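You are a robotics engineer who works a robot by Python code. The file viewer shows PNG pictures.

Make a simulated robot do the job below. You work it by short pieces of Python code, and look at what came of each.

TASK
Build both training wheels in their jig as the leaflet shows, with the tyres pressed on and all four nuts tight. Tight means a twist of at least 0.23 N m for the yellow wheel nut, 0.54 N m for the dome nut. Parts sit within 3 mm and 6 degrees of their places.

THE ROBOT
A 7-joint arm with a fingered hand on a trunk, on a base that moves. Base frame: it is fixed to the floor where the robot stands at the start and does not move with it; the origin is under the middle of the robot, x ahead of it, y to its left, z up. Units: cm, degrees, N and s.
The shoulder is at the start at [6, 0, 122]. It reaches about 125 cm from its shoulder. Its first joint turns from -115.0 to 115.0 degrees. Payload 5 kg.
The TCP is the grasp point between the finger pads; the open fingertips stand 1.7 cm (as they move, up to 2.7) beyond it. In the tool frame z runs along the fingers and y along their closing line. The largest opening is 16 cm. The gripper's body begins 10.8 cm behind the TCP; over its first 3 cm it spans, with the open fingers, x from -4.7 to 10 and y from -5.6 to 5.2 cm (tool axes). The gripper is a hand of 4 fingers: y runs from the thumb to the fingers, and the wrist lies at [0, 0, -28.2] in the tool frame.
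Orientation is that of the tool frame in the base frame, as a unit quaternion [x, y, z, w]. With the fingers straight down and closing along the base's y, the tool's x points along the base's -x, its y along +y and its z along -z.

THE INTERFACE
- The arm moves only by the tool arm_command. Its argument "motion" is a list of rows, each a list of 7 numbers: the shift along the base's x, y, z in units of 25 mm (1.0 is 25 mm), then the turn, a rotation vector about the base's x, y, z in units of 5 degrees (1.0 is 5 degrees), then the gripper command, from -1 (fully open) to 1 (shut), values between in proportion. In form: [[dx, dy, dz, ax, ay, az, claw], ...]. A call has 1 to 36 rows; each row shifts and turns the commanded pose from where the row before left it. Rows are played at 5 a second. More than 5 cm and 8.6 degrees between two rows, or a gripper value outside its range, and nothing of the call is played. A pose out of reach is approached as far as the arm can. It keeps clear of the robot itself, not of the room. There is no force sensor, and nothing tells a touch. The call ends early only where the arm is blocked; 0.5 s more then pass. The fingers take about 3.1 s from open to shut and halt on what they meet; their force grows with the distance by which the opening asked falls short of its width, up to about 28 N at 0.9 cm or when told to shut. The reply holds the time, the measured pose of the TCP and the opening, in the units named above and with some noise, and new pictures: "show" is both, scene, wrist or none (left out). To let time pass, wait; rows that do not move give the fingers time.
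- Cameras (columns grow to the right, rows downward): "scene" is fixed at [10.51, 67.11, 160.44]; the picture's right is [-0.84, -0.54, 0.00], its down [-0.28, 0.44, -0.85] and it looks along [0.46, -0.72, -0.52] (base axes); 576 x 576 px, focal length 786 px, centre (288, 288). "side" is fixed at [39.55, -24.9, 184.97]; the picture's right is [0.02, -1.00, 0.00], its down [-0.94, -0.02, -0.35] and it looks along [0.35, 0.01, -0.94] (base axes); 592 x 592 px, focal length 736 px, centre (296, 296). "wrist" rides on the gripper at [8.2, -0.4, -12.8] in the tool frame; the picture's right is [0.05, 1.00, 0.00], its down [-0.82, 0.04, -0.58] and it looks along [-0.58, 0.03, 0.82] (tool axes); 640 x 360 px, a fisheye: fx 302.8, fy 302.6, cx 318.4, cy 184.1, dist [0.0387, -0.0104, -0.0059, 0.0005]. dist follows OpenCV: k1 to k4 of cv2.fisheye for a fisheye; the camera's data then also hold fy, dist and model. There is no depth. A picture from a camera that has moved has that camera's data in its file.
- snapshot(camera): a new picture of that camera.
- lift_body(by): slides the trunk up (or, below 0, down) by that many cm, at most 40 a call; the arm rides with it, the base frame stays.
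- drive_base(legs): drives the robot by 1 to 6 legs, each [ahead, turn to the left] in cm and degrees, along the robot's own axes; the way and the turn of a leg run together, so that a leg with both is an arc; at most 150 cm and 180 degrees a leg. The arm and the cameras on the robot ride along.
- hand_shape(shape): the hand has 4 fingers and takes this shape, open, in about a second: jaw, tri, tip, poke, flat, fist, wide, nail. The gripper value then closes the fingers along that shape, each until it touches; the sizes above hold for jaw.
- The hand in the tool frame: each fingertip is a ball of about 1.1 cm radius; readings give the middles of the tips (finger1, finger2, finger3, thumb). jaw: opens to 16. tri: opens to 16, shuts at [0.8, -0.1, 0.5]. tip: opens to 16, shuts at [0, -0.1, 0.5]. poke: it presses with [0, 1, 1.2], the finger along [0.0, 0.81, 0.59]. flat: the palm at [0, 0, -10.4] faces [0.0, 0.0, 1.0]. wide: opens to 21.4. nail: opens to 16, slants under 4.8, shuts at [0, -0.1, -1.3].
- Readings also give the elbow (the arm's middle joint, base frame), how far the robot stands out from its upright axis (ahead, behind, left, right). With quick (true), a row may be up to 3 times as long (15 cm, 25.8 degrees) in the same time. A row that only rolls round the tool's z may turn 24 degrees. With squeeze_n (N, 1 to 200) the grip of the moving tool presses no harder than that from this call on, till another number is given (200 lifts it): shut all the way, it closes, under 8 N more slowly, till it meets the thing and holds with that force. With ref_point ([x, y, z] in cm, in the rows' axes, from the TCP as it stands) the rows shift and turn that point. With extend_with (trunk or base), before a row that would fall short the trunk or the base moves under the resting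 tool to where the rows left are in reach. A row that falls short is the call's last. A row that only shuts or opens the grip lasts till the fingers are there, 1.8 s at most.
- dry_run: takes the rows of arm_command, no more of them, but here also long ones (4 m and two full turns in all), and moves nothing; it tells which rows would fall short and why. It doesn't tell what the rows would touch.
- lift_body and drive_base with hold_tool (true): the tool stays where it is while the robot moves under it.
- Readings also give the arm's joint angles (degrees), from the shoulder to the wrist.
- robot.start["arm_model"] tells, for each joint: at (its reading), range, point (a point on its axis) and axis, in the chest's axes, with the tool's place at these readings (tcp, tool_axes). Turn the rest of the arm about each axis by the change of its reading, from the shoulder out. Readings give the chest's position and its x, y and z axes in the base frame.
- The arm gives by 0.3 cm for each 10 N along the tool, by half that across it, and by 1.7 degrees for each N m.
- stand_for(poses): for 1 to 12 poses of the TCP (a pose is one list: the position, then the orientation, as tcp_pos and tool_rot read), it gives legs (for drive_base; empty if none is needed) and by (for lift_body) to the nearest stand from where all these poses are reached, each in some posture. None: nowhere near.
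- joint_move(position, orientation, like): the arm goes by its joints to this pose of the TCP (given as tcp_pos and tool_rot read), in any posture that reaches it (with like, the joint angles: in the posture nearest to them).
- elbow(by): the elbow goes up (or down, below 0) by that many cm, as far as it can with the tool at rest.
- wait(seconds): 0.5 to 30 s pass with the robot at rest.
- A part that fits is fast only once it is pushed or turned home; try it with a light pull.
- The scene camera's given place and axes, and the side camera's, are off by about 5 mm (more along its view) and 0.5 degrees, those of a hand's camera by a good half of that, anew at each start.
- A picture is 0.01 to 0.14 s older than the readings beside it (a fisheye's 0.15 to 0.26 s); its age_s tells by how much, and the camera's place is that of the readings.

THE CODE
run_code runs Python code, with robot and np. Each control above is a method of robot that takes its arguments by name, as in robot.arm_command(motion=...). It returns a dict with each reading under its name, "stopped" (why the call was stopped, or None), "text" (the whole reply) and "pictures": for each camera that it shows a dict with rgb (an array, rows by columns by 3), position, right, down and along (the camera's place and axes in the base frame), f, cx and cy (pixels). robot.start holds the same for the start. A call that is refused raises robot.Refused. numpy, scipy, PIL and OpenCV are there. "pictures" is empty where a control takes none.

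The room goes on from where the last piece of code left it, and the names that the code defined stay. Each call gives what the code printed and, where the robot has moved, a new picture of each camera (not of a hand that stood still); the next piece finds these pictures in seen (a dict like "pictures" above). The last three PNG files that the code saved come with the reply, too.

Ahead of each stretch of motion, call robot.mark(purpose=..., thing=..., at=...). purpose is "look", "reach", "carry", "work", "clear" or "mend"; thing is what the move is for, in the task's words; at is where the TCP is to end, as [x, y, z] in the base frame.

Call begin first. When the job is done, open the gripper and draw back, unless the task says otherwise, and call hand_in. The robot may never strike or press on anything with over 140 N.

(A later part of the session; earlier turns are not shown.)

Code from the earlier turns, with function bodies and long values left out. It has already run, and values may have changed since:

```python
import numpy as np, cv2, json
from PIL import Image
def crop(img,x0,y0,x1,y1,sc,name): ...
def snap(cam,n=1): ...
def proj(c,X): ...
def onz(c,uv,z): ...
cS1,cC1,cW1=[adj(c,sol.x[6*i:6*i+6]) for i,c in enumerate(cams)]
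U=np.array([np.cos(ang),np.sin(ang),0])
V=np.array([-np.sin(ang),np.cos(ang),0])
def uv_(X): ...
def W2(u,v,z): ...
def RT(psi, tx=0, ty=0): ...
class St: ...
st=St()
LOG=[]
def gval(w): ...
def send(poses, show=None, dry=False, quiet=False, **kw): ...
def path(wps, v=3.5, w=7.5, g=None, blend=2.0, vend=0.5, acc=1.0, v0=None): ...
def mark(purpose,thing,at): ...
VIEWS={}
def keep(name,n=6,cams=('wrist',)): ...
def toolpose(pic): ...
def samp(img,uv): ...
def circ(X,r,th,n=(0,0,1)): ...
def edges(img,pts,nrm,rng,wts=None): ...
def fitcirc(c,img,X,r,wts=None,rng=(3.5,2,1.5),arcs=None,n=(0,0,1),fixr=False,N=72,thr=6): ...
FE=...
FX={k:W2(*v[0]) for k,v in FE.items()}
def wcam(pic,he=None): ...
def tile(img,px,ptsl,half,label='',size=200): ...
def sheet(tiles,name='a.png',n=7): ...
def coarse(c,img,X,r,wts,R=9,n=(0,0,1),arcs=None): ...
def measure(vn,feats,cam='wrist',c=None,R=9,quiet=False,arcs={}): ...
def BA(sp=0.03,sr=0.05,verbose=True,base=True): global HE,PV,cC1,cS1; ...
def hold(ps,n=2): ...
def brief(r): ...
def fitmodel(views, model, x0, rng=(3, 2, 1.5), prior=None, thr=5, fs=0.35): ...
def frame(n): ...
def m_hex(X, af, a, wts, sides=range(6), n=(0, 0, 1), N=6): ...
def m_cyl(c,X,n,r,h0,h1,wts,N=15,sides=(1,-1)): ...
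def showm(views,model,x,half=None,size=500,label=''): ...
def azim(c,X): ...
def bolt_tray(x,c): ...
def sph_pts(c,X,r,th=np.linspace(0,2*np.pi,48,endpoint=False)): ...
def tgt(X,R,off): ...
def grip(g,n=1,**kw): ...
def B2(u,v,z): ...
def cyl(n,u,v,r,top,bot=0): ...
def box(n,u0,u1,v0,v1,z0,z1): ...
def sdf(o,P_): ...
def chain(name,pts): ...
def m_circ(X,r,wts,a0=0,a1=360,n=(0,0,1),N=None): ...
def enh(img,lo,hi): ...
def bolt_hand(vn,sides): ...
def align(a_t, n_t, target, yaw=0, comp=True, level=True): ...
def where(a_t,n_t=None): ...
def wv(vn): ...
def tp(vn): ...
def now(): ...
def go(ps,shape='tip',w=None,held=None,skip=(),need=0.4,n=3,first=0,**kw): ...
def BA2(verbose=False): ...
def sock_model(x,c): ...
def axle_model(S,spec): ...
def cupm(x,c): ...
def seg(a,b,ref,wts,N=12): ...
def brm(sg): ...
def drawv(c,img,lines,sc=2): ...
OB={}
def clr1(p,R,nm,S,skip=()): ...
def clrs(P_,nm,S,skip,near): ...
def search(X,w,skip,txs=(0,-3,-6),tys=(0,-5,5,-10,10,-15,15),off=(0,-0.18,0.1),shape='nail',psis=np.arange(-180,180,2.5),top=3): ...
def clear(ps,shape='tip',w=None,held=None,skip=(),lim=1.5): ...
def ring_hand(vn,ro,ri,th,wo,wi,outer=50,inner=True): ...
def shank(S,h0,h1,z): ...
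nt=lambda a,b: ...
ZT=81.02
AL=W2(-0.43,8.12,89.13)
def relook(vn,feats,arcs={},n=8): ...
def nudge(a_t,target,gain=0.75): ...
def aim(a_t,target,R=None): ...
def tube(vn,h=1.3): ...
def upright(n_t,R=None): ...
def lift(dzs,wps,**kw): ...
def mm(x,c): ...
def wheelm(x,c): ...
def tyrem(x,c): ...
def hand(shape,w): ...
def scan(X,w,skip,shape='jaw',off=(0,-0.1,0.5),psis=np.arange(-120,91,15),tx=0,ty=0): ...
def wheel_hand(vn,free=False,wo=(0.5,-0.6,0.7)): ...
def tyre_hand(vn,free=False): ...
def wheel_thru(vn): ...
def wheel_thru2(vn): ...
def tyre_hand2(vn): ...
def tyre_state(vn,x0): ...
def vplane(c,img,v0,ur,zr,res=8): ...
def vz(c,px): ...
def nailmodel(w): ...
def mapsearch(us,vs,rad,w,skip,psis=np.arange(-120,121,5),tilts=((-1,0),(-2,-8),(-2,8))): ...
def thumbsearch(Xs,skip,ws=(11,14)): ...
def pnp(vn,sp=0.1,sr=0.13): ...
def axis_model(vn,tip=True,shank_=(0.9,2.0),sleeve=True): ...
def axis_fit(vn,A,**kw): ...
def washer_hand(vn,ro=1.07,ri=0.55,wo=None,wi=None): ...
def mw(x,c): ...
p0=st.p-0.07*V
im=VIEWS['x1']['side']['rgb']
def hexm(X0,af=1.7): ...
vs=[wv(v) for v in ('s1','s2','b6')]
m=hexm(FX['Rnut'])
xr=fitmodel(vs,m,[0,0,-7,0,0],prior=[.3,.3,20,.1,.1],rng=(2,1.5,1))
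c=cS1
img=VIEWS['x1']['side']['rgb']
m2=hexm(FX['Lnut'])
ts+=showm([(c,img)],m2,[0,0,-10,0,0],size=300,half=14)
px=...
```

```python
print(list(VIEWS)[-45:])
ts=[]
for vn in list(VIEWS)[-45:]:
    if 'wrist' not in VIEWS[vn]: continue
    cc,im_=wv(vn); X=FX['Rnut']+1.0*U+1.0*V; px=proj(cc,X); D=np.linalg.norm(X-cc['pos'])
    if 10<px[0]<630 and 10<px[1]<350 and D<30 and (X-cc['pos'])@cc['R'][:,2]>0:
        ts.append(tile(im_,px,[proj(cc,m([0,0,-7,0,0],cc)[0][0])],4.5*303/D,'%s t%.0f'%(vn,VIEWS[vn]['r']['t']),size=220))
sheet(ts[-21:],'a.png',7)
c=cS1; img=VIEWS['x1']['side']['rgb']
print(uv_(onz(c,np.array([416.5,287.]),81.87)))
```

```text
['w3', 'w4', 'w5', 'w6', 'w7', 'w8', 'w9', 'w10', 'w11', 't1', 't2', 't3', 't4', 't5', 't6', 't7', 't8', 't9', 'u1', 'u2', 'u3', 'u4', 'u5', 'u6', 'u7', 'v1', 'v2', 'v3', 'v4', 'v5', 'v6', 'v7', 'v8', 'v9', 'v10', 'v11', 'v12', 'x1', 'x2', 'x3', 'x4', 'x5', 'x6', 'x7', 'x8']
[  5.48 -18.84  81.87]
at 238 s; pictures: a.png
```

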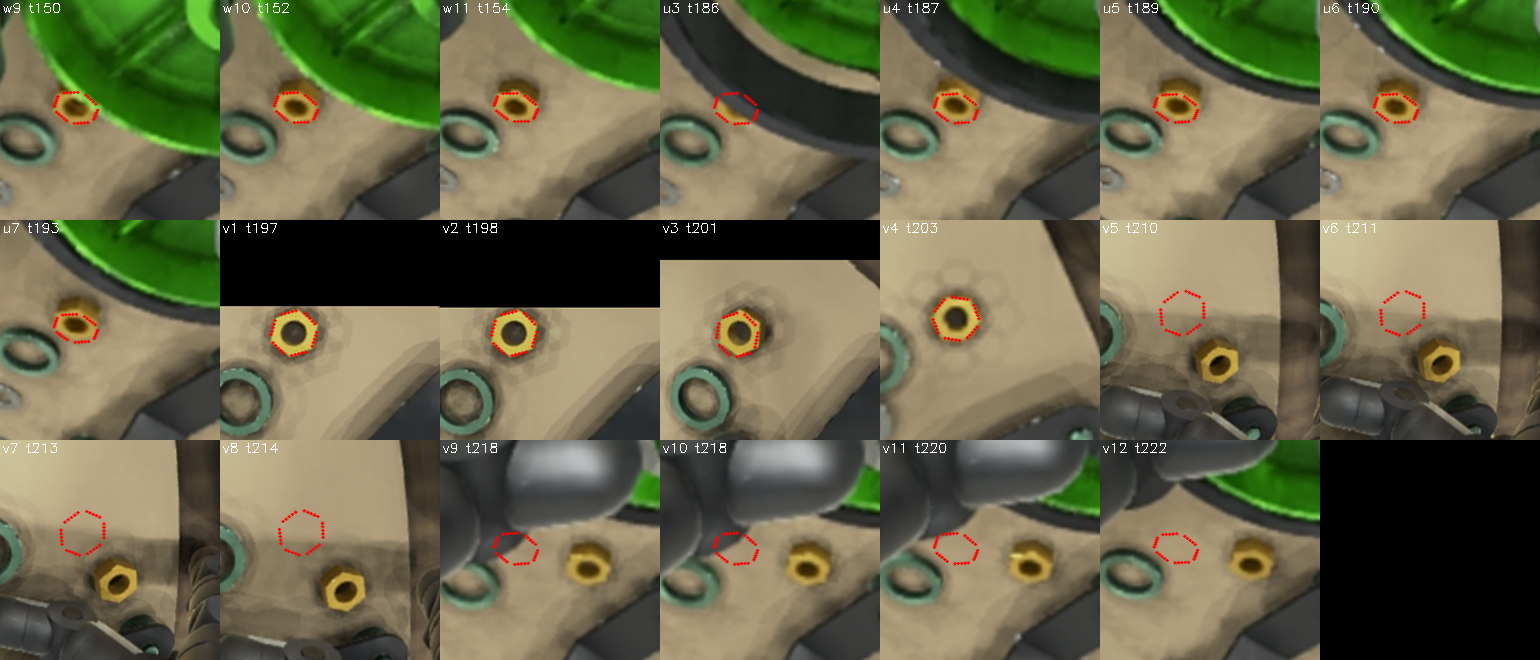

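```python
def psi_of(R):
    y=R.apply([0,1,0]); return np.degrees(np.arctan2(y@V,y@U))-90
for l in LOG:
    if 195<l['t']<211: print(l['t'],uv_(l['cmd']),'psi %.0f'%psi_of(l['R']),l['w'])
print([(v,VIEWS[v]['r']['t'],VIEWS[v]['r'].get('fingertips')) for v in ('v3','v4','v5')])
print(st.last.keys())
FX['Rnut']=W2(5.48,-18.84,81.87)
def hexm(X0,af=1.7):
    def m(x,c):
        C=X0+x[0]*U+x[1]*V+[0,0,x[3]]
        return [m_hex(C,af+x[4],x[2],(-1,-1,0.7),N=5)]
    return m
m=hexm(FX['Rnut']); ts=[]
for vn in ('v5','v6','v7','v8','v10','v12'):
    xr=fitmodel([wv(vn)],m,[0,0,15,0,0],prior=[.3,.3,30,.01,.03],rng=(4,2.5,1.5,1)); ts+=showm([wv(vn)],m,xr,size=300)
xr=fitmodel([(cS1,img)],m,[0,0,15,0,0],prior=[.3,.3,30,.01,.03],rng=(2,1.5,1)); ts+=showm([(cS1,img)],m,xr,size=300)
sheet(ts,'a.png',4)
```

```text
196.7 [ 10.   -23.24  84.25] psi -50 14.01
198.1 [ 10.23 -23.04  83.23] psi -50 14.0
200.6 [ 11.78 -19.49  83.23] psi -50 14.0
202.9 [  6.5 -20.   96. ] psi -28 14.01
205.9 [  5.96 -21.63  91.62] psi -21 5.07
209.8 [  5.04 -25.48  81.52] psi -21 2.2
[('v3', 200.6, [[3.07, 8.08, 0.6], [0.0, 8.09, 0.57], [-3.05, 8.14, 0.59], [0.03, -8.22, 0.38]]), ('v4', 202.9, [[3.07, 8.08, 0.6], [0.0, 8.09, 0.57], [-3.05, 8.14, 0.59], [0.01, -8.34, 0.4]]), ('v5', 209.8, [[3.03, 12.47, -1.51], [-0.04, 2.14, -1.21], [-3.02, 12.08, -1.1], [-0.02, -2.33, -1.39]])]
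dict_keys(['stopped', 'text', 't', 'tcp_pos', 'tool_rot', 'width', 'shape', 'fingertips', 'joint angles', 'elbow', "joints allow a turn about the tool's z of", 'trunk travel left (down, up)', 'robot x, y, heading', 'stands out', 'chest position', 'chest axes', 'pictures'])
fit n 30 mad 0.13 inl 0.87 x [-0.048, 0.04, 0.185, -0.0, -0.026] sd [0.013, 0.009, 1.488, 0.013, 0.012]
fit n 30 mad 0.15 inl 0.93 x [-0.012, 0.147, -0.942, -0.0, -0.027] sd [0.014, 0.009, 1.85, 0.013, 0.012]
fit n 30 mad 0.10 inl 0.97 x [-0.079, 0.008, -0.75, -0.0, -0.02] sd [0.013, 0.008, 1.477, 0.013, 0.01]
fit n 30 mad 0.10 inl 1.00 x [0.252, 0.176, 0.559, 0.0, 0.031] sd [0.013, 0.008, 1.465, 0.013, 0.011]
fit n 30 mad 0.15 inl 0.97 x [-0.065, 0.044, -1.413, -0.0, -0.004] sd [0.019, 0.019, 3.321, 0.013, 0.021]
fit n 30 mad 0.21 inl 0.93 x [-0.114, 0.286, -0.558, -0.0, -0.018] sd [0.022, 0.021, 3.405, 0.013, 0.024]
fit n 30 mad 0.06 inl 1.00 x [-0.063, 0.007, -1.672, -0.0, -0.007] sd [0.018, 0.019, 3.664, 0.013, 0.022]
at 238 s; pictures: a.png
```

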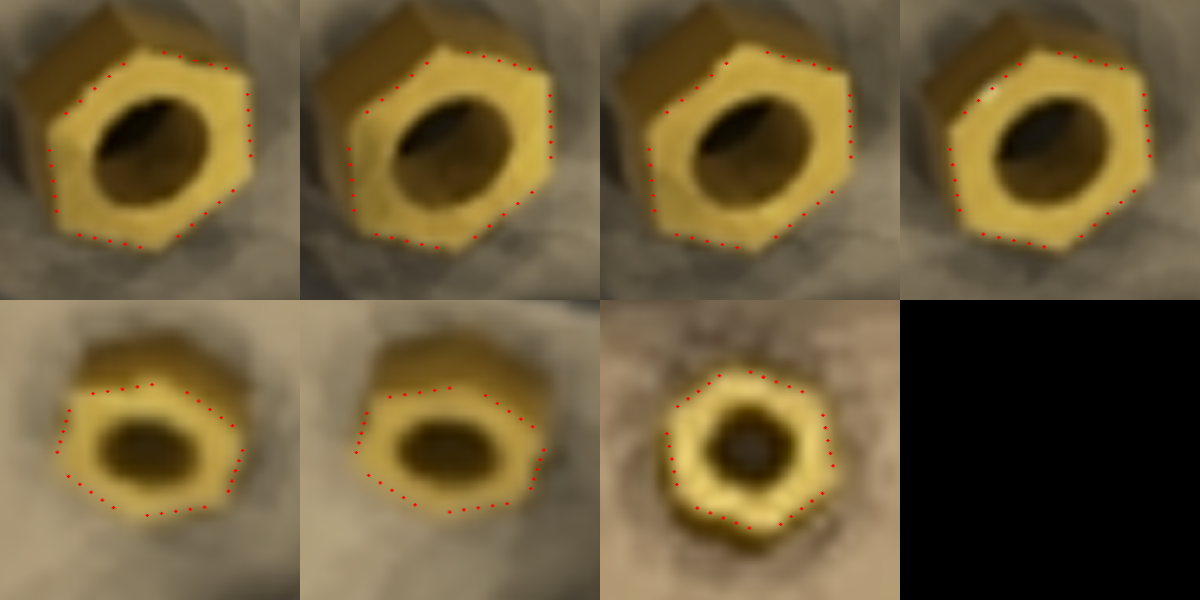

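```python
FX['Rnut']=W2(5.43,-18.80,81.87); cyl('Rnut',5.43,-18.80,0.98,81.87); OB['Rnut']=('c',uv_(FX['Rnut']),0.98,0.0)
sd=snap('side',8)['rgb']; 
pts=[proj(cS1,circ(FX[f],FE[f][1],np.linspace(0,6.28,16))) for f in ('Rblk','Rnut','ring')]
im=cv2.resize(sd[180:430,330:560],None,fx=4,fy=4,interpolation=cv2.INTER_CUBIC)
for P in pts:
    for q in P: cv2.circle(im,(int((q[0]-330+0.5)*4),int((q[1]-180+0.5)*4)),1,(255,0,0),-1)
Image.fromarray(im).save('a.png')
X=FX['Rnut'].copy(); X[2]=ZT+1.15
for shape,off in (('tip',(0,-0.1,0.5)),('nail',(0,-0.1,-1.3))):
    for w in (2.6,1.6):
        print(shape,w); search(X,w,('Rnut',),txs=(0,-4,-8),tys=(0,-5,5,-10,10),off=off,shape=shape,top=4)
```

```text
tip 2.6
  tx 0 [(0.59, 167.5, 10, ('brLoR', 'thumb')), (0.48, 165.0, 5, ('brLoR', 'thumb')), (0.38, 165.0, 0, ('brHiR', 'idle')), (0.31, 162.5, -5, ('brHiR', 'idle'))]
  tx -4 [(0.43, 165.0, 0, ('brHiR', 'idle')), (0.46, 165.0, 5, ('brLoR', 'thumb')), (0.45, 165.0, 10, ('brLoR', 'thumb')), (0.32, 162.5, -5, ('brLoR', 'thumb'))]
  tx -8 [(0.47, 165.0, 0, ('brLoR', 'thumb')), (0.51, 167.5, 5, ('asmR', 'thumb')), (0.34, 162.5, -5, ('brLoR', 'thumb')), (0.38, 165.0, 10, ('asmR', 'thumb'))]
tip 1.6
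  tx 0 [(0.61, 167.5, 10, ('trayR', 'idle')), (0.52, 165.0, 5, ('brLoR', 'thumb')), (0.38, 165.0, 0, ('brHiR', 'idle')), (0.31, 162.5, -5, ('brHiR', 'idle'))]
  tx -4 [(0.49, 165.0, 5, ('brLoR', 'thumb')), (0.43, 165.0, 0, ('brHiR', 'idle')), (0.52, 165.0, 10, ('brLoR', 'thumb')), (0.31, 162.5, -5, ('brLoR', 'thumb'))]
  tx -8 [(0.53, 167.5, 5, ('brHiR', 'idle')), (0.44, 165.0, 0, ('brLoR', 'thumb')), (0.46, 165.0, 10, ('asmR', 'thumb')), (0.3, 162.5, -5, ('brLoR', 'thumb'))]
nail 2.6
  tx 0 [(0.33, 165.0, 0, ('cupR', 'f2')), (0.37, 167.5, 5, ('cupR', 'f2')), (0.25, 162.5, -5, ('brHiR', 'idle')), (0.17, 162.5, 10, ('trayR', 'idle'))]
  tx -4 [(0.45, 165.0, 0, ('brLoR', 'thumb')), (0.43, 165.0, 5, ('brLoR', 'thumb')), (0.32, 162.5, -5, ('brHiR', 'idle')), (0.24, 162.5, 10, ('pegDR', 'idle'))]
  tx -8 [(0.35, 165.0, 0, ('jig', 'thumb')), (0.36, 162.5, -5, ('brLoR', 'thumb')), (0.35, 165.0, 5, ('jig', 'thumb')), (0.26, 162.5, 10, ('brLoR', 'thumb'))]
nail 1.6
  tx 0 [(-1.06, 142.5, 0, ('trayR', 'idle')), (-1.06, 145.0, 0, ('trayR', 'idle')), (-1.06, 147.5, 0, ('trayR', 'idle')), (-1.06, 150.0, 0, ('trayR', 'idle'))]
  tx -4 [(-0.35, 150.0, 0, ('trayR', 'idle')), (-0.35, 152.5, 0, ('trayR', 'idle')), (-0.35, 155.0, 0, ('trayR', 'idle')), (-0.35, 157.5, 0, ('trayR', 'idle'))]
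  tx -8 [(0.34, 162.5, 0, ('brLoR', 'thumb')), (0.1, 157.5, -5, ('trayR', 'idle')), (0.1, 160.0, -5, ('trayR', 'idle')), (0.1, 162.5, -5, ('trayR', 'idle'))]
at 238 s; pictures: a.png
```

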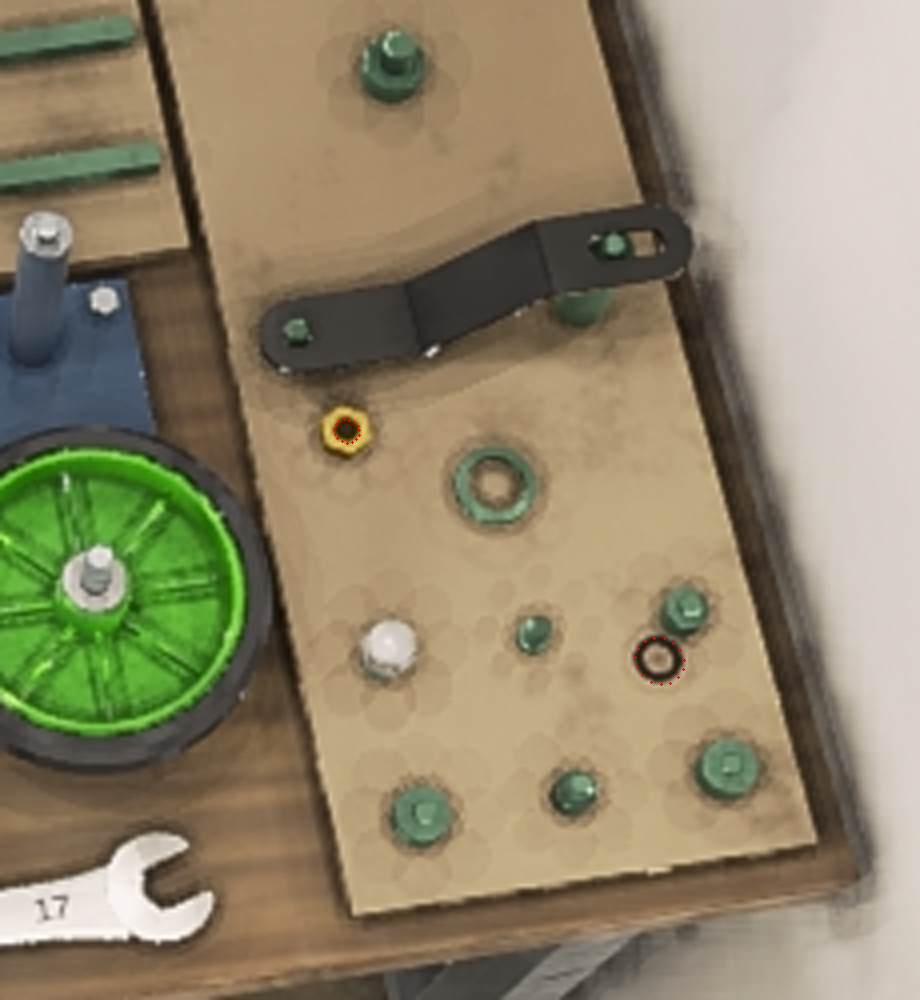

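```python
m2=hexm(FX['Lnut']); ts=[]
for vs in ([wv('w4')],[wv('w6')],[(cS1,VIEWS['x1']['side']['rgb'])]):
    xl=fitmodel(vs,m2,[0,0,-10,0,0],prior=[.3,.3,30,.01,.03],rng=(1.5,1)); ts+=showm(vs,m2,xl,size=400,half=22)
sheet(ts,'a.png')
def jawm(w,wo=None):
    nm,S=hand('jaw',w); nm=list(nm); S=S.copy()
    S[[i for i,n in enumerate(nm) if n=='thumb'][-1],3]=1.3
    if wo is not None:
        n2,S2=hand('jaw',wo); idx=[i for i,n in enumerate(n2) if n=='f13']; nm+=['f13c']*len(idx); S=np.vstack([S,S2[idx]])
    return nm,S
X=FX['Lnut'].copy(); X[2]=ZT+1.25
for w,wo in ((2.5,None),(1.7,0.0),(1.7,0.8)):
    nm,S=jawm(w,wo); near=[n for n in OB if sdf(OB[n],uv_(X)[None])[0]<17 and not n.startswith(('tray','table','jig'))]
    for du in (0,0.15):
        psis=np.r_[np.arange(-10,16,2.5),np.arange(170,196,5)]
        P_=np.array([uv_(tgt(X+du*U,R,(0,-0.0,0.5))+R.apply(S[:,:3])) for R in [RT(psi) for psi in psis]]); b,who=clrs(P_,nm,S,('Lnut',),near)
        print(w,wo,du,' '.join('%.1f:%.2f(%s,%s)'%(a,c,w_[0][:4],w_[1]) for a,c,w_ in zip(psis,b,who)))
```

```text
fit n 30 mad 0.10 inl 1.00 x [0.001, -0.008, -8.599, 0.0, 0.021] sd [0.011, 0.02, 2.27, 0.013, 0.017]
fit n 30 mad 0.12 inl 1.00 x [-0.11, 0.074, -7.843, 0.0, 0.013] sd [0.011, 0.022, 2.506, 0.013, 0.017]
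fit n 26 mad 0.05 inl 0.96 x [0.015, -0.005, -6.313, 0.0, 0.019] sd [0.016, 0.02, 3.532, 0.013, 0.024]
2.5 None 0 -10.0:-0.10(pegC,f13) -7.5:0.01(pegC,f13) -5.0:0.15(pegC,f13) -2.5:0.29(pegC,f13) 0.0:0.44(pegC,f13) 2.5:0.58(pegC,f2) 5.0:0.52(pegC,f2) 7.5:0.47(pegC,f2) 10.0:0.43(pegC,f2) 12.5:0.39(pegC,f2) 15.0:0.37(pegC,f2) 170.0:0.19(pegB,f13) 175.0:0.25(pegB,f13) 180.0:0.34(pegB,f13) 185.0:0.24(speg,f13) 190.0:-0.09(speg,f13) 195.0:-0.41(speg,f13)
2.5 None 0.15 -10.0:-0.14(pegC,f13) -7.5:-0.03(pegC,f13) -5.0:0.09(pegC,f13) -2.5:0.23(pegC,f13) 0.0:0.38(pegC,f13) 2.5:0.53(pegC,f13) 5.0:0.54(pegD,f13) 7.5:0.54(pegC,f2) 10.0:0.49(pegC,f2) 12.5:0.45(pegC,f2) 15.0:0.43(pegC,f2) 170.0:0.07(pegB,f13) 175.0:0.15(pegB,f13) 180.0:0.26(pegB,f13) 185.0:0.15(speg,f13) 190.0:-0.18(speg,f13) 195.0:-0.50(speg,f13)
1.7 0.0 0 -10.0:-0.14(speg,f13c) -7.5:-0.03(speg,f13c) -5.0:0.08(speg,f13c) -2.5:0.17(pegB,f13c) 0.0:0.10(pegB,f13c) 2.5:0.03(pegB,f13c) 5.0:-0.03(pegB,f13c) 7.5:-0.10(pegB,f13c) 10.0:-0.16(pegB,f13c) 12.5:-0.21(pegB,f13c) 15.0:-0.27(pegB,f13c) 170.0:-0.46(pegB,f13c) 175.0:-0.48(pegB,f13c) 180.0:-0.48(pegB,f13c) 185.0:-0.44(pegB,f13c) 190.0:-0.49(speg,f13c) 195.0:-0.58(speg,f13)
1.7 0.0 0.15 -10.0:-0.26(speg,f13c) -7.5:-0.14(speg,f13c) -5.0:-0.02(speg,f13c) -2.5:0.09(pegB,f13c) 0.0:0.01(pegB,f13c) 2.5:-0.07(pegB,f13c) 5.0:-0.14(pegB,f13c) 7.5:-0.21(pegB,f13c) 10.0:-0.28(pegB,f13c) 12.5:-0.34(pegB,f13c) 15.0:-0.40(pegB,f13c) 170.0:-0.61(pegB,f13c) 175.0:-0.63(pegB,f13c) 180.0:-0.61(pegB,f13c) 185.0:-0.56(pegB,f13c) 190.0:-0.64(speg,f13c) 195.0:-0.71(speg,f13)
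1.7 0.8 0 -10.0:0.01(pegB,thumb) -7.5:0.08(pegB,thumb) -5.0:0.15(pegB,thumb) -2.5:0.22(pegB,thumb) 0.0:0.29(pegB,thumb) 2.5:0.35(pegB,f13c) 5.0:0.28(pegB,f13c) 7.5:0.21(pegB,f13c) 10.0:0.14(pegB,f13c) 12.5:0.08(pegB,f13c) 15.0:0.02(pegB,f13c) 170.0:-0.33(pegB,f13c) 175.0:-0.32(pegB,f13c) 180.0:-0.27(pegB,f13c) 185.0:-0.28(speg,f13c) 190.0:-0.49(speg,f13c) 195.0:-0.62(speg,f13c)
1.7 0.8 0.15 -10.0:-0.00(speg,f13c) -7.5:0.13(speg,f13c) -5.0:0.25(pegB,thumb) -2.5:0.33(pegB,thumb) 0.0:0.34(pegB,f13c) 2.5:0.26(pegB,f13c) 5.0:0.19(pegB,f13c) 7.5:0.11(pegB,f13c) 10.0:0.04(pegB,f13c) 12.5:-0.03(pegB,f13c) 15.0:-0.10(pegB,f13c) 170.0:-0.48(pegB,f13c) 175.0:-0.45(pegB,f13c) 180.0:-0.39(pegB,f13c) 185.0:-0.41(speg,f13c) 190.0:-0.62(speg,f13c) 195.0:-0.77(speg,f13c)
at 238 s; pictures: a.png
```

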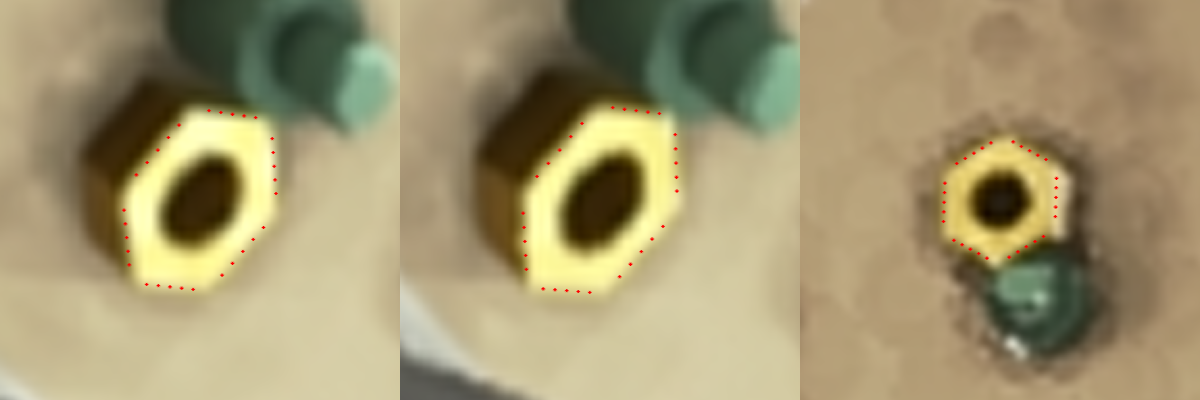

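```python
R0=RT(0.5); Xn=FX['Lnut'].copy(); Xn[2]=ZT+1.7
pgn=aim([0,0,0],Xn,R0)
ps=lift([0.7,2.0],[(W2(-0.8,9.0,91.8),RT(-16,0,-5)),(W2(-1.6,11.0,92.5),RT(-13,0,-3))],v=2.5,w=5,blend=1.0,vend=1.0)
print(clear(ps,'nail',w=2.8)[:4])
r=send(ps)
r=robot.hand_shape(shape='jaw'); st.last=r; st.g=-1; print(r['width'],r['t'])
mark('reach','yellow wheel nut',pgn)
ps=path([(W2(-6.5,22,91),RT(-2)),(pgn+[0,0,5.0],R0),(pgn+[0,0,2.6],R0)],v=1.7,w=4,g=gval(2.6),blend=1.5,vend=0.4)
# the fingers close about 1 cm of opening a row
for i,(p,R,g) in enumerate(ps):
    nm,S=jawm(max(2.6,16-0.9*i)); print(i,uv_(p),clr1(p,R,nm,S)[:1])
```

```text
[((0.95, 'f2', 0), 'asmL'), ((0.95, 'thumb', 1), 'axleL'), ((1.0, 'f2', 0), 'hubL')]
t 240.0 stop None bench [-1.61 10.79 92.35] err [ 0.03 -0.21 -0.15] rerr [-0.04 -0.21  0.2 ] w 2.77 q [18.2, 31.1, 20.7, 133.8, -38.6, 17.1, -51.4] elbow [-21.5    6.91 162.71]
15.94 240.9
0 [-2.   11.91 92.38] [(4.63, 'asmL', 'thumb')]
1 [-2.69 13.45 92.17] [(3.99, 'axleL', 'thumb')]
2 [-3.38 14.99 91.96] [(3.32, 'axleL', 'thumb')]
3 [-4.06 16.53 91.75] [(3.39, 'axleL', 'thumb')]
4 [-4.75 18.07 91.54] [(3.79, 'asmL', 'thumb')]
5 [-5.44 19.61 91.33] [(3.66, 'asmL', 'thumb')]
6 [-6.11 21.13 91.06] [(3.96, 'asmL', 'thumb')]
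7 [-6.71 22.42 90.36] [(4.39, 'asmL', 'thumb')]
8 [-7.23 23.48 89.17] [(4.15, 'domeL', 'thumb')]
9 [-7.65 24.32 87.83] [(3.24, 'domeL', 'thumb')]
10 [-7.82 24.66 86.27] [(2.1, 'pegCL', 'f13')]
11 [-7.82 24.66 85.3 ] [(1.18, 'pegCL', 'f13')]
at 241 s; pictures: scene, wrist, side
```

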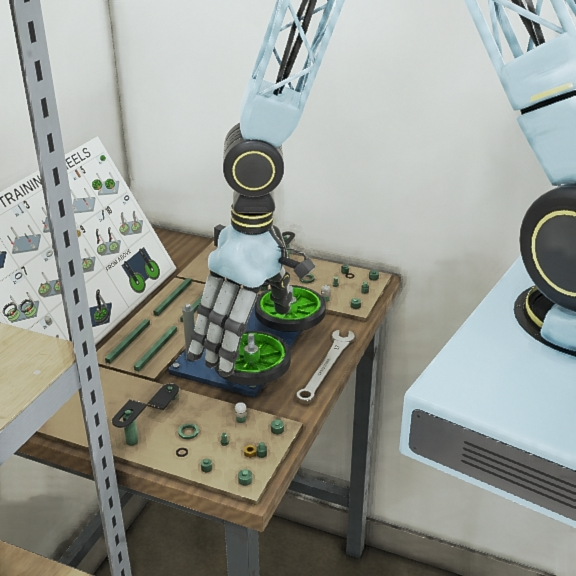

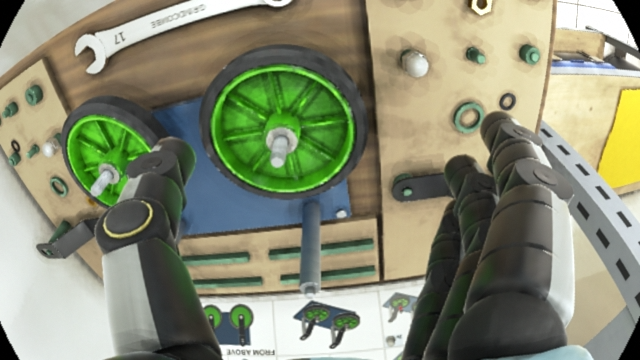

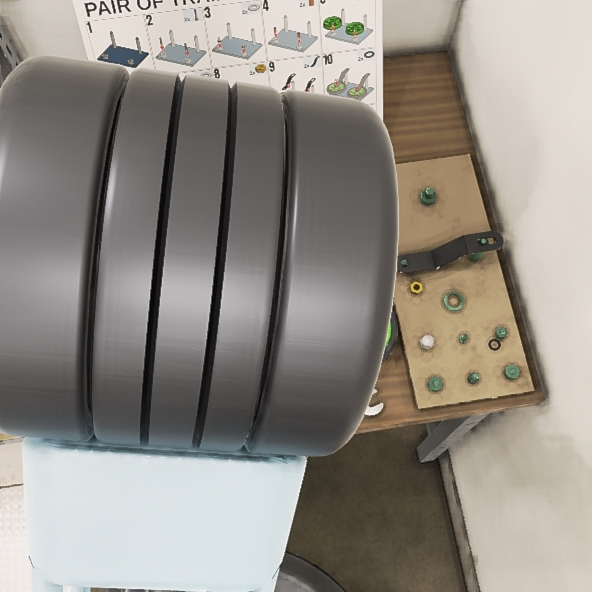

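```python
t=send(ps,dry=True); assert t.startswith('every row'),t
r=send(hold(ps,3),show='wrist')
d=keep('y1',8); print(r['fingertips'], r["joints allow a turn about the tool's z of"])
m2=hexm(FX['Lnut']); xl=fitmodel([wv('y1')],m2,[0,0,-8,0,0],prior=[.4,.4,30,.01,.03],rng=(6,3,1.5,1))
ts=showm([wv('y1')],m2,xl,size=500,half=40)
ts+=[cv2.resize(t,(500,500)) for t in measure('y1',['Lblk'])]
sheet(ts,'a.png')
Image.fromarray(d['wrist']['rgb']).resize((1280,720),Image.LANCZOS).save('b.png')
```

```text
t 244.4 stop None bench [-7.82 24.57 85.49] err [ 0.01 -0.09  0.19] rerr [-0.02  0.23 -0.04] w 2.71 q [-11.5, 37.3, 6.5, 139.5, -47.5, 5.3, -36.9] elbow [-14.29  20.46 159.06]
[[3.03, 2.3, 0.66], [0.01, 2.25, 0.58], [-3.01, 2.35, 0.56], [-0.08, -2.67, 0.38]] [330.0, -160.0]
fit n 26 mad 0.18 inl 0.85 x [-0.001, 0.038, -3.826, -0.0, -0.01] sd [0.016, 0.01, 2.31, 0.013, 0.017]
y1 Lblk d [0.03 0.07] r 0.921 mad 0.17 inl 0.69
at 244 s; pictures: scene, wrist, side, a.png, b.png
```

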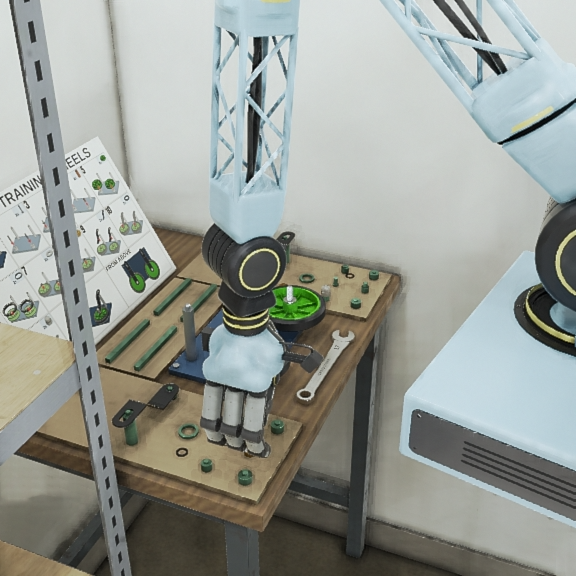

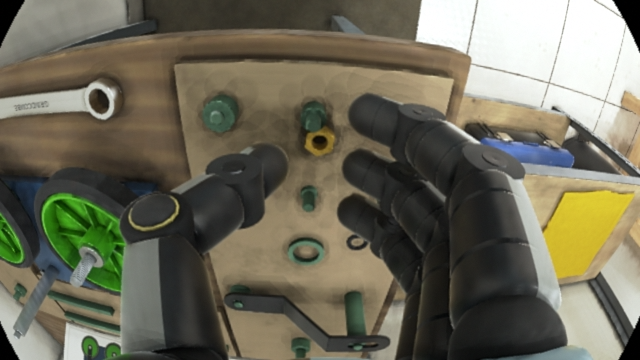

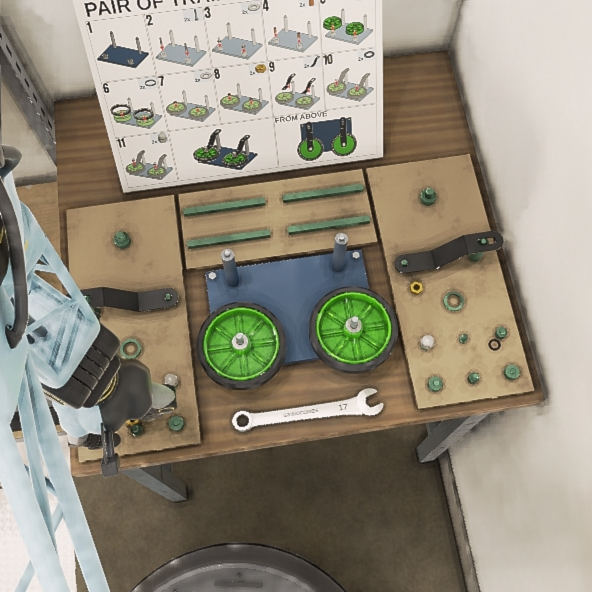

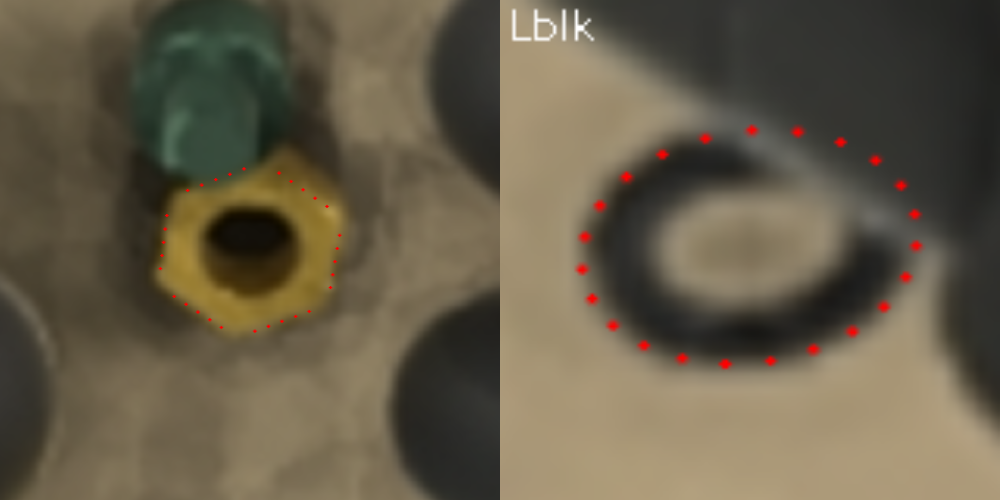

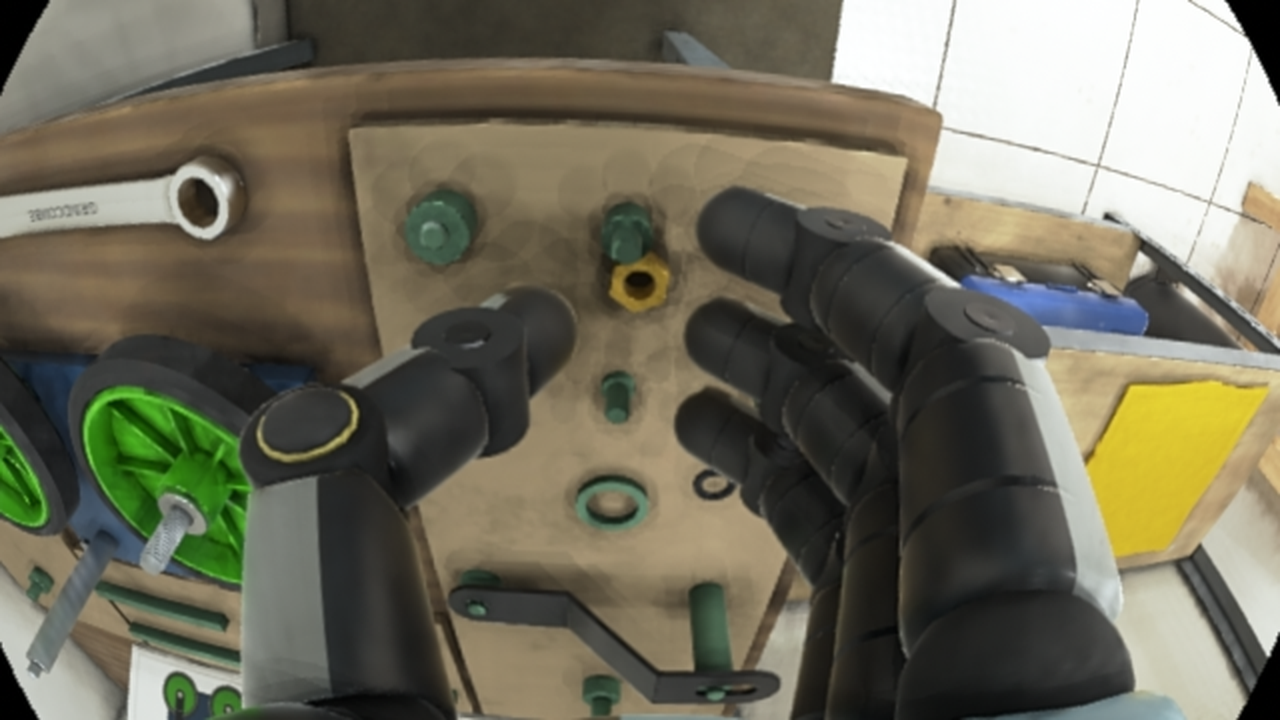

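```python
R0=RT(-1); pgn=W2(-7.78,24.85,82.66)
ps=[(st.p+(pgn-st.p)*[min(1,2*f),min(1,2*f),f],R0,gval(2.6)) for f in (0.3,0.62,0.88,1.0)]
r=send(hold(ps,2),show='wrist')
d=keep('y2',8); print(r['fingertips'])
xl=fitmodel([wv('y2')],m2,[0,0,-6,0,0],prior=[.4,.4,30,.01,.03],rng=(4,2.5,1.5,1))
p,R=tp('y2'); print('nut top in tool',R.inv().apply(FX['Lnut']+xl[0]*U+xl[1]*V-p))
sheet(showm([wv('y2')],m2,xl,size=800,half=70),'a.png')
```

```text
t 245.8 stop None bench [-7.85 24.72 82.87] err [-0.04 -0.14  0.21] rerr [-0.06  0.06  0.05] w 2.73 q [-17.1, 40.9, 0.9, 138.7, -47.1, 0.8, -34.8] elbow [-12.34  23.77 156.95]
[[3.0, 2.36, 0.64], [-0.03, 2.4, 0.6], [-3.04, 2.43, 0.58], [0.01, -2.56, 0.41]]
fit n 26 mad 0.11 inl 0.96 x [-0.044, -0.068, -7.05, -0.0, -0.009] sd [0.012, 0.008, 1.673, 0.013, 0.011]
nut top in tool [-0.01 -0.09  1.  ]
at 246 s; pictures: scene, wrist, side, a.png
```

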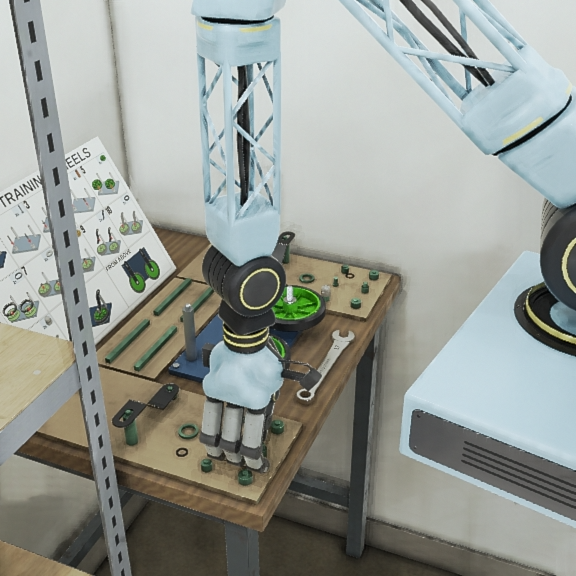

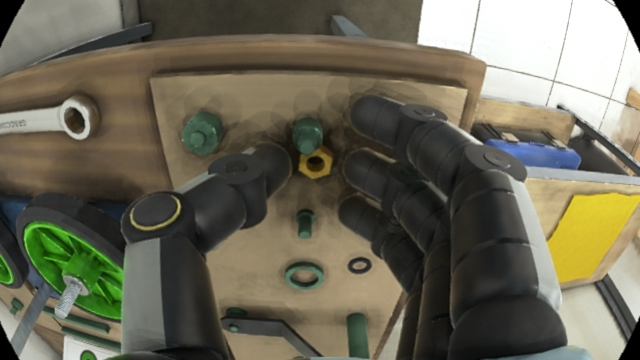

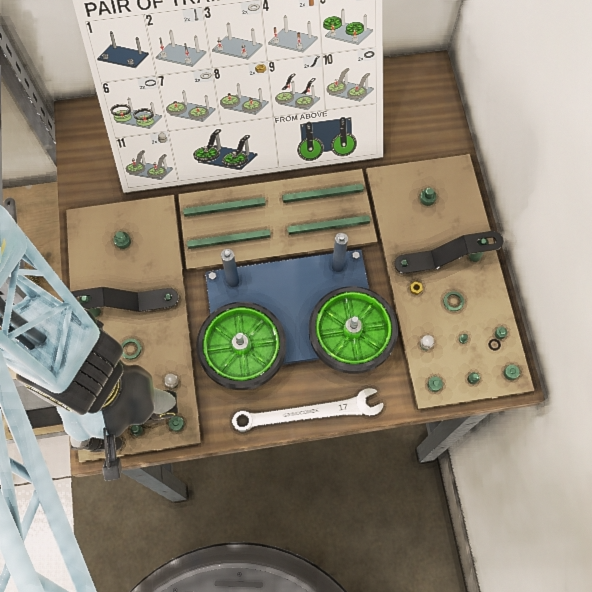

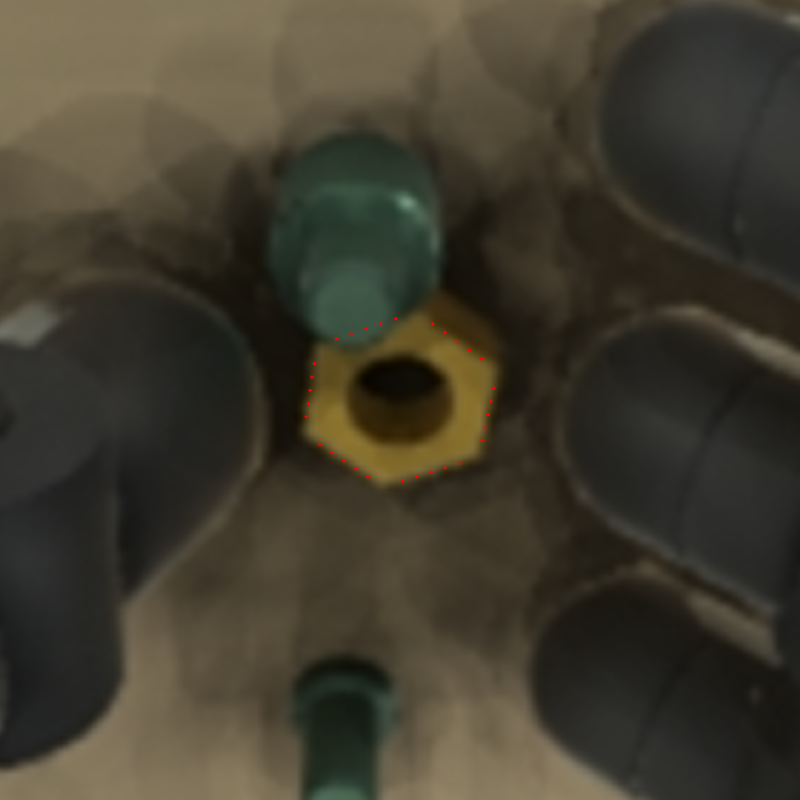

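```python
p1=st.p+[0,0,-0.13]
r=send([(p1,R0,gval(2.2)),(p1,R0,gval(0.8)),(p1,R0,gval(0.8))],show='wrist',squeeze_n=7)
d=keep('y3',8); print(r['fingertips'])
xl=fitmodel([wv('y3')],m2,[0,0,-6,0,0],prior=[.4,.4,30,.01,.03],rng=(4,2.5,1.5,1))
p,R=tp('y3'); print('nut top in tool',R.inv().apply(FX['Lnut']+xl[0]*U+xl[1]*V-p))
sheet(showm([wv('y3')],m2,xl,size=800,half=70),'a.png')
```

```text
t 246.9 stop None bench [-7.74 24.82 82.64] err [ 0.05 -0.03  0.11] rerr [0.19 0.14 0.03] w 2.32 q [-17.0, 41.1, 0.9, 138.7, -47.1, 0.6, -34.8] elbow [-11.96  23.76 156.91]
[[2.96, 2.06, 0.58], [-0.11, 2.02, 0.47], [-3.01, 2.0, 0.45], [0.03, -1.94, 0.18]]
fit n 23 mad 0.17 inl 0.96 x [-0.043, 0.102, -6.835, -0.0, -0.035] sd [0.015, 0.01, 2.155, 0.013, 0.017]
nut top in tool [0.11 0.   0.75]
at 247 s; pictures: scene, wrist, side, a.png
```

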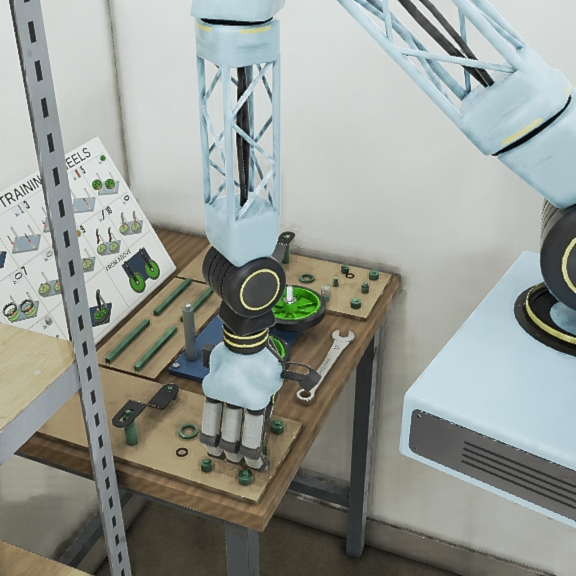

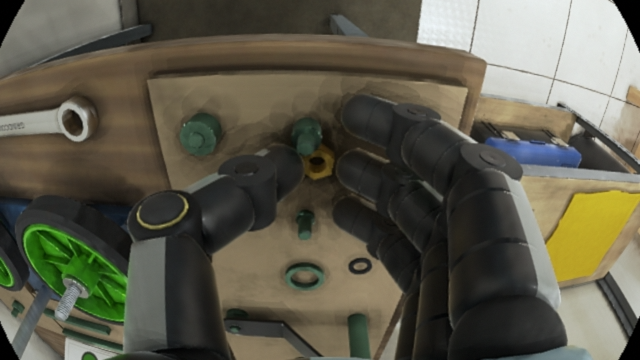

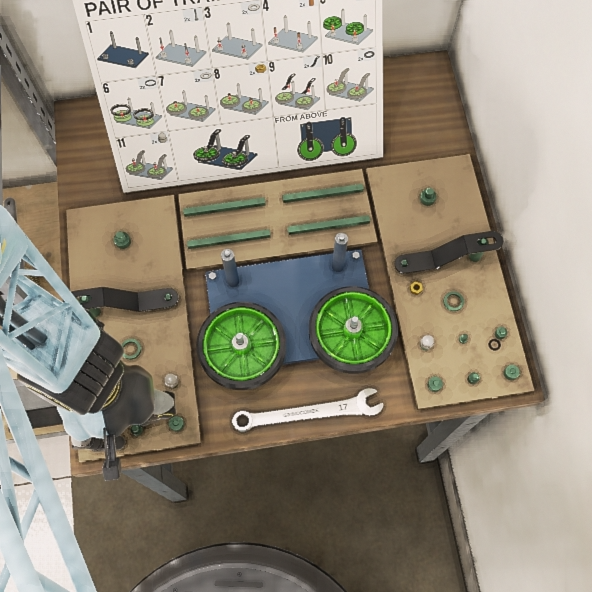

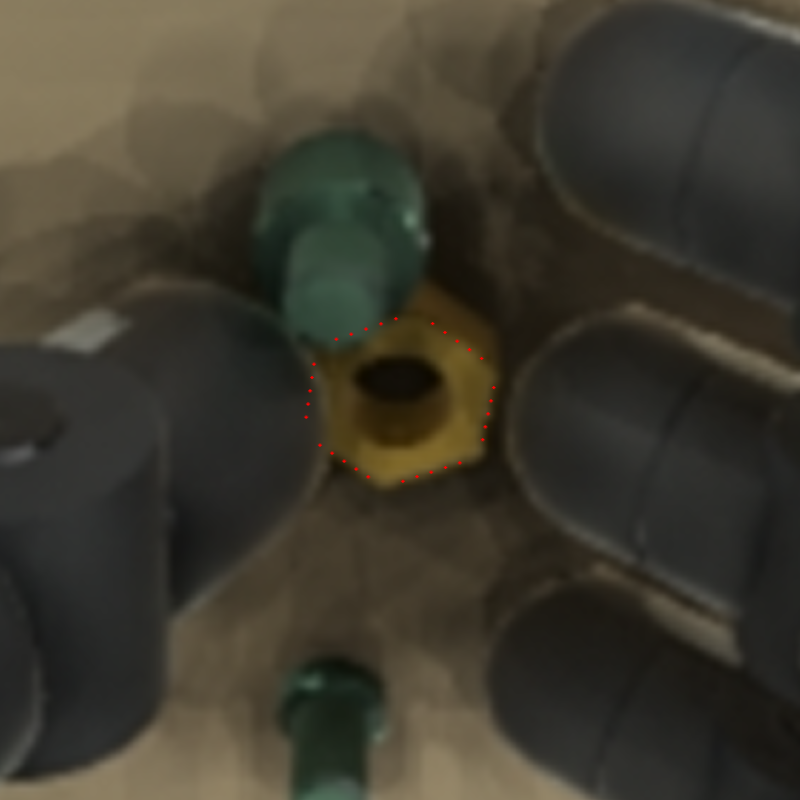

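```python
p1=st.p+[0,0,0.12]
r=send([(p1,R0,gval(0.8))]*3,show='wrist')
d=keep('y4',8); print(r['fingertips'])
xl=fitmodel([wv('y4')],m2,[0,0,-6,0,0],prior=[.4,.4,30,.01,.03],rng=(4,2.5,1.5,1))
p,R=tp('y4'); print('nut top in tool',R.inv().apply(FX['Lnut']+xl[0]*U+xl[1]*V-p))
sheet(showm([wv('y4')],m2,xl,size=800,half=70),'a.png')
```

```text
t 248.1 stop None bench [-7.82 24.77 82.62] err [-0.03 -0.08 -0.03] rerr [-0.06  0.14 -0.1 ] w 1.76 q [-17.1, 41.0, 0.9, 138.6, -47.0, 0.9, -34.7] elbow [-11.92  23.7  156.82]
[[3.04, 1.86, 0.53], [0.01, 1.85, 0.52], [-3.04, 1.86, 0.57], [0.03, -1.85, 0.34]]
fit n 21 mad 0.14 inl 0.95 x [-0.161, 0.192, -7.442, -0.0, -0.064] sd [0.012, 0.012, 2.314, 0.013, 0.016]
nut top in tool [0.14 0.11 0.74]
at 248 s; pictures: scene, wrist, side, a.png
```

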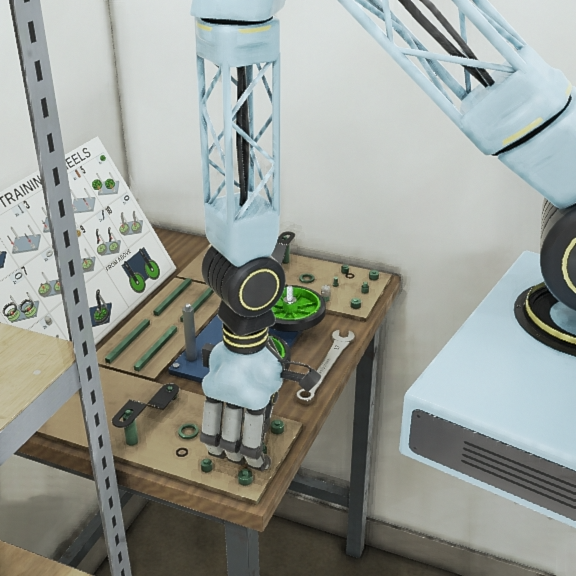

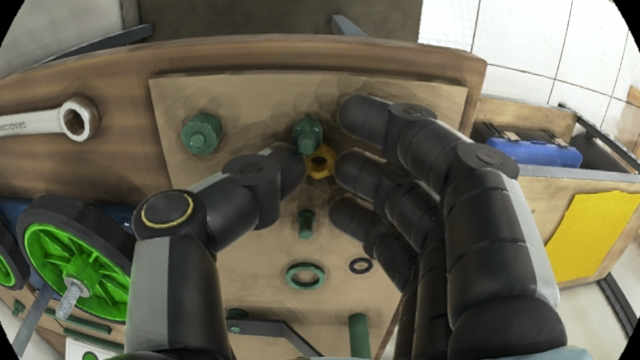

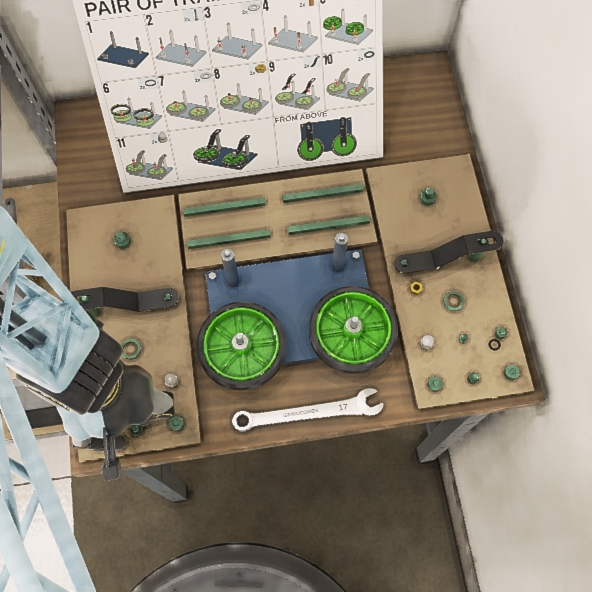

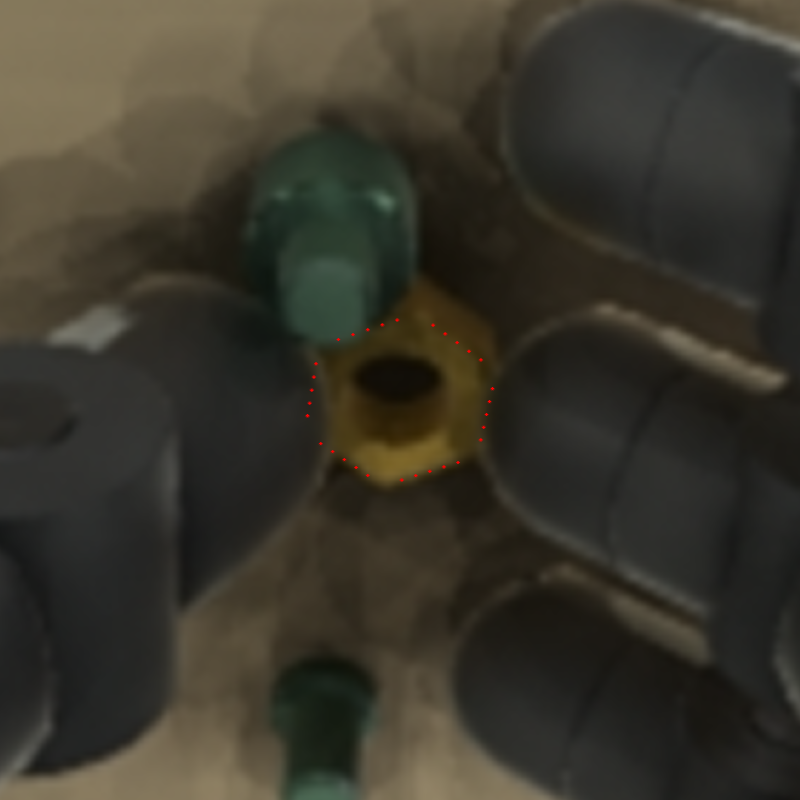

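```python
mark('carry','yellow wheel nut',AL+[0,0,1.6])
p0=st.p
ps=[(p0+[0,0,dz]+0.04*min(dz,1)*U,R0,st.g) for dz in (0.3,0.9,1.7,2.5)]
r=send(hold(ps,2),show='wrist')
d=keep('y5',8); print(r['fingertips'])
def nut_hand(vn,af=1.7,h=0.8):
    p,R=tp(vn)
    def m(x,c):
        C=p+R.apply(x[:3]); n=R.apply(nt(x[4],x[5])); a=psi_of(R)+x[3]; az=azim(c,C)
        ang=[((a+60*i+30-az+180)%360-180) for i in range(6)]
        far=[i for i in range(6) if abs(ang[i])>125]; near=[i for i in range(6) if abs(ang[i])<55]
        return [m_hex(C,af,a,(-1,-1,0.7),far,n,N=7),m_hex(C,af,a,(-1,-1,0.0),near,n,N=7),m_circ(C,0.425,(1,1,0),0,360,n,N=24)]
    return m
mh=nut_hand('y5'); xn=fitmodel([wv('y5')],mh,[0.1,0.05,0.8,-6,0,0],prior=[.2,.2,.08,10,10,5],rng=(2.5,1.5,1),thr=3)
sheet(showm([wv('y5')],mh,xn,size=600,half=30)+[tile(d['wrist']['rgb'],np.array([318,162]),[],30,size=600)],'a.png')
```

```text
t 249.7 stop None bench [-7.97 24.64 85.15] err [-0.19 -0.24 -0.  ] rerr [-0.09  0.14 -0.09] w 0.9 q [-12.4, 37.6, 5.8, 139.5, -46.8, 4.8, -35.8] elbow [-14.06  21.02 158.9 ]
[[2.95, 1.52, 0.64], [-0.05, 1.47, 0.57], [-2.92, 1.53, 0.58], [-0.03, -1.62, 0.41]]
fit n 12 mad 0.17 inl 0.92 x [0.132, 0.095, 0.8, 3.376, 0.48, 1.536] sd [0.064, 0.03, 0.104, 6.147, 1.996, 3.524]
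at 250 s; pictures: scene, wrist, side, a.png
```

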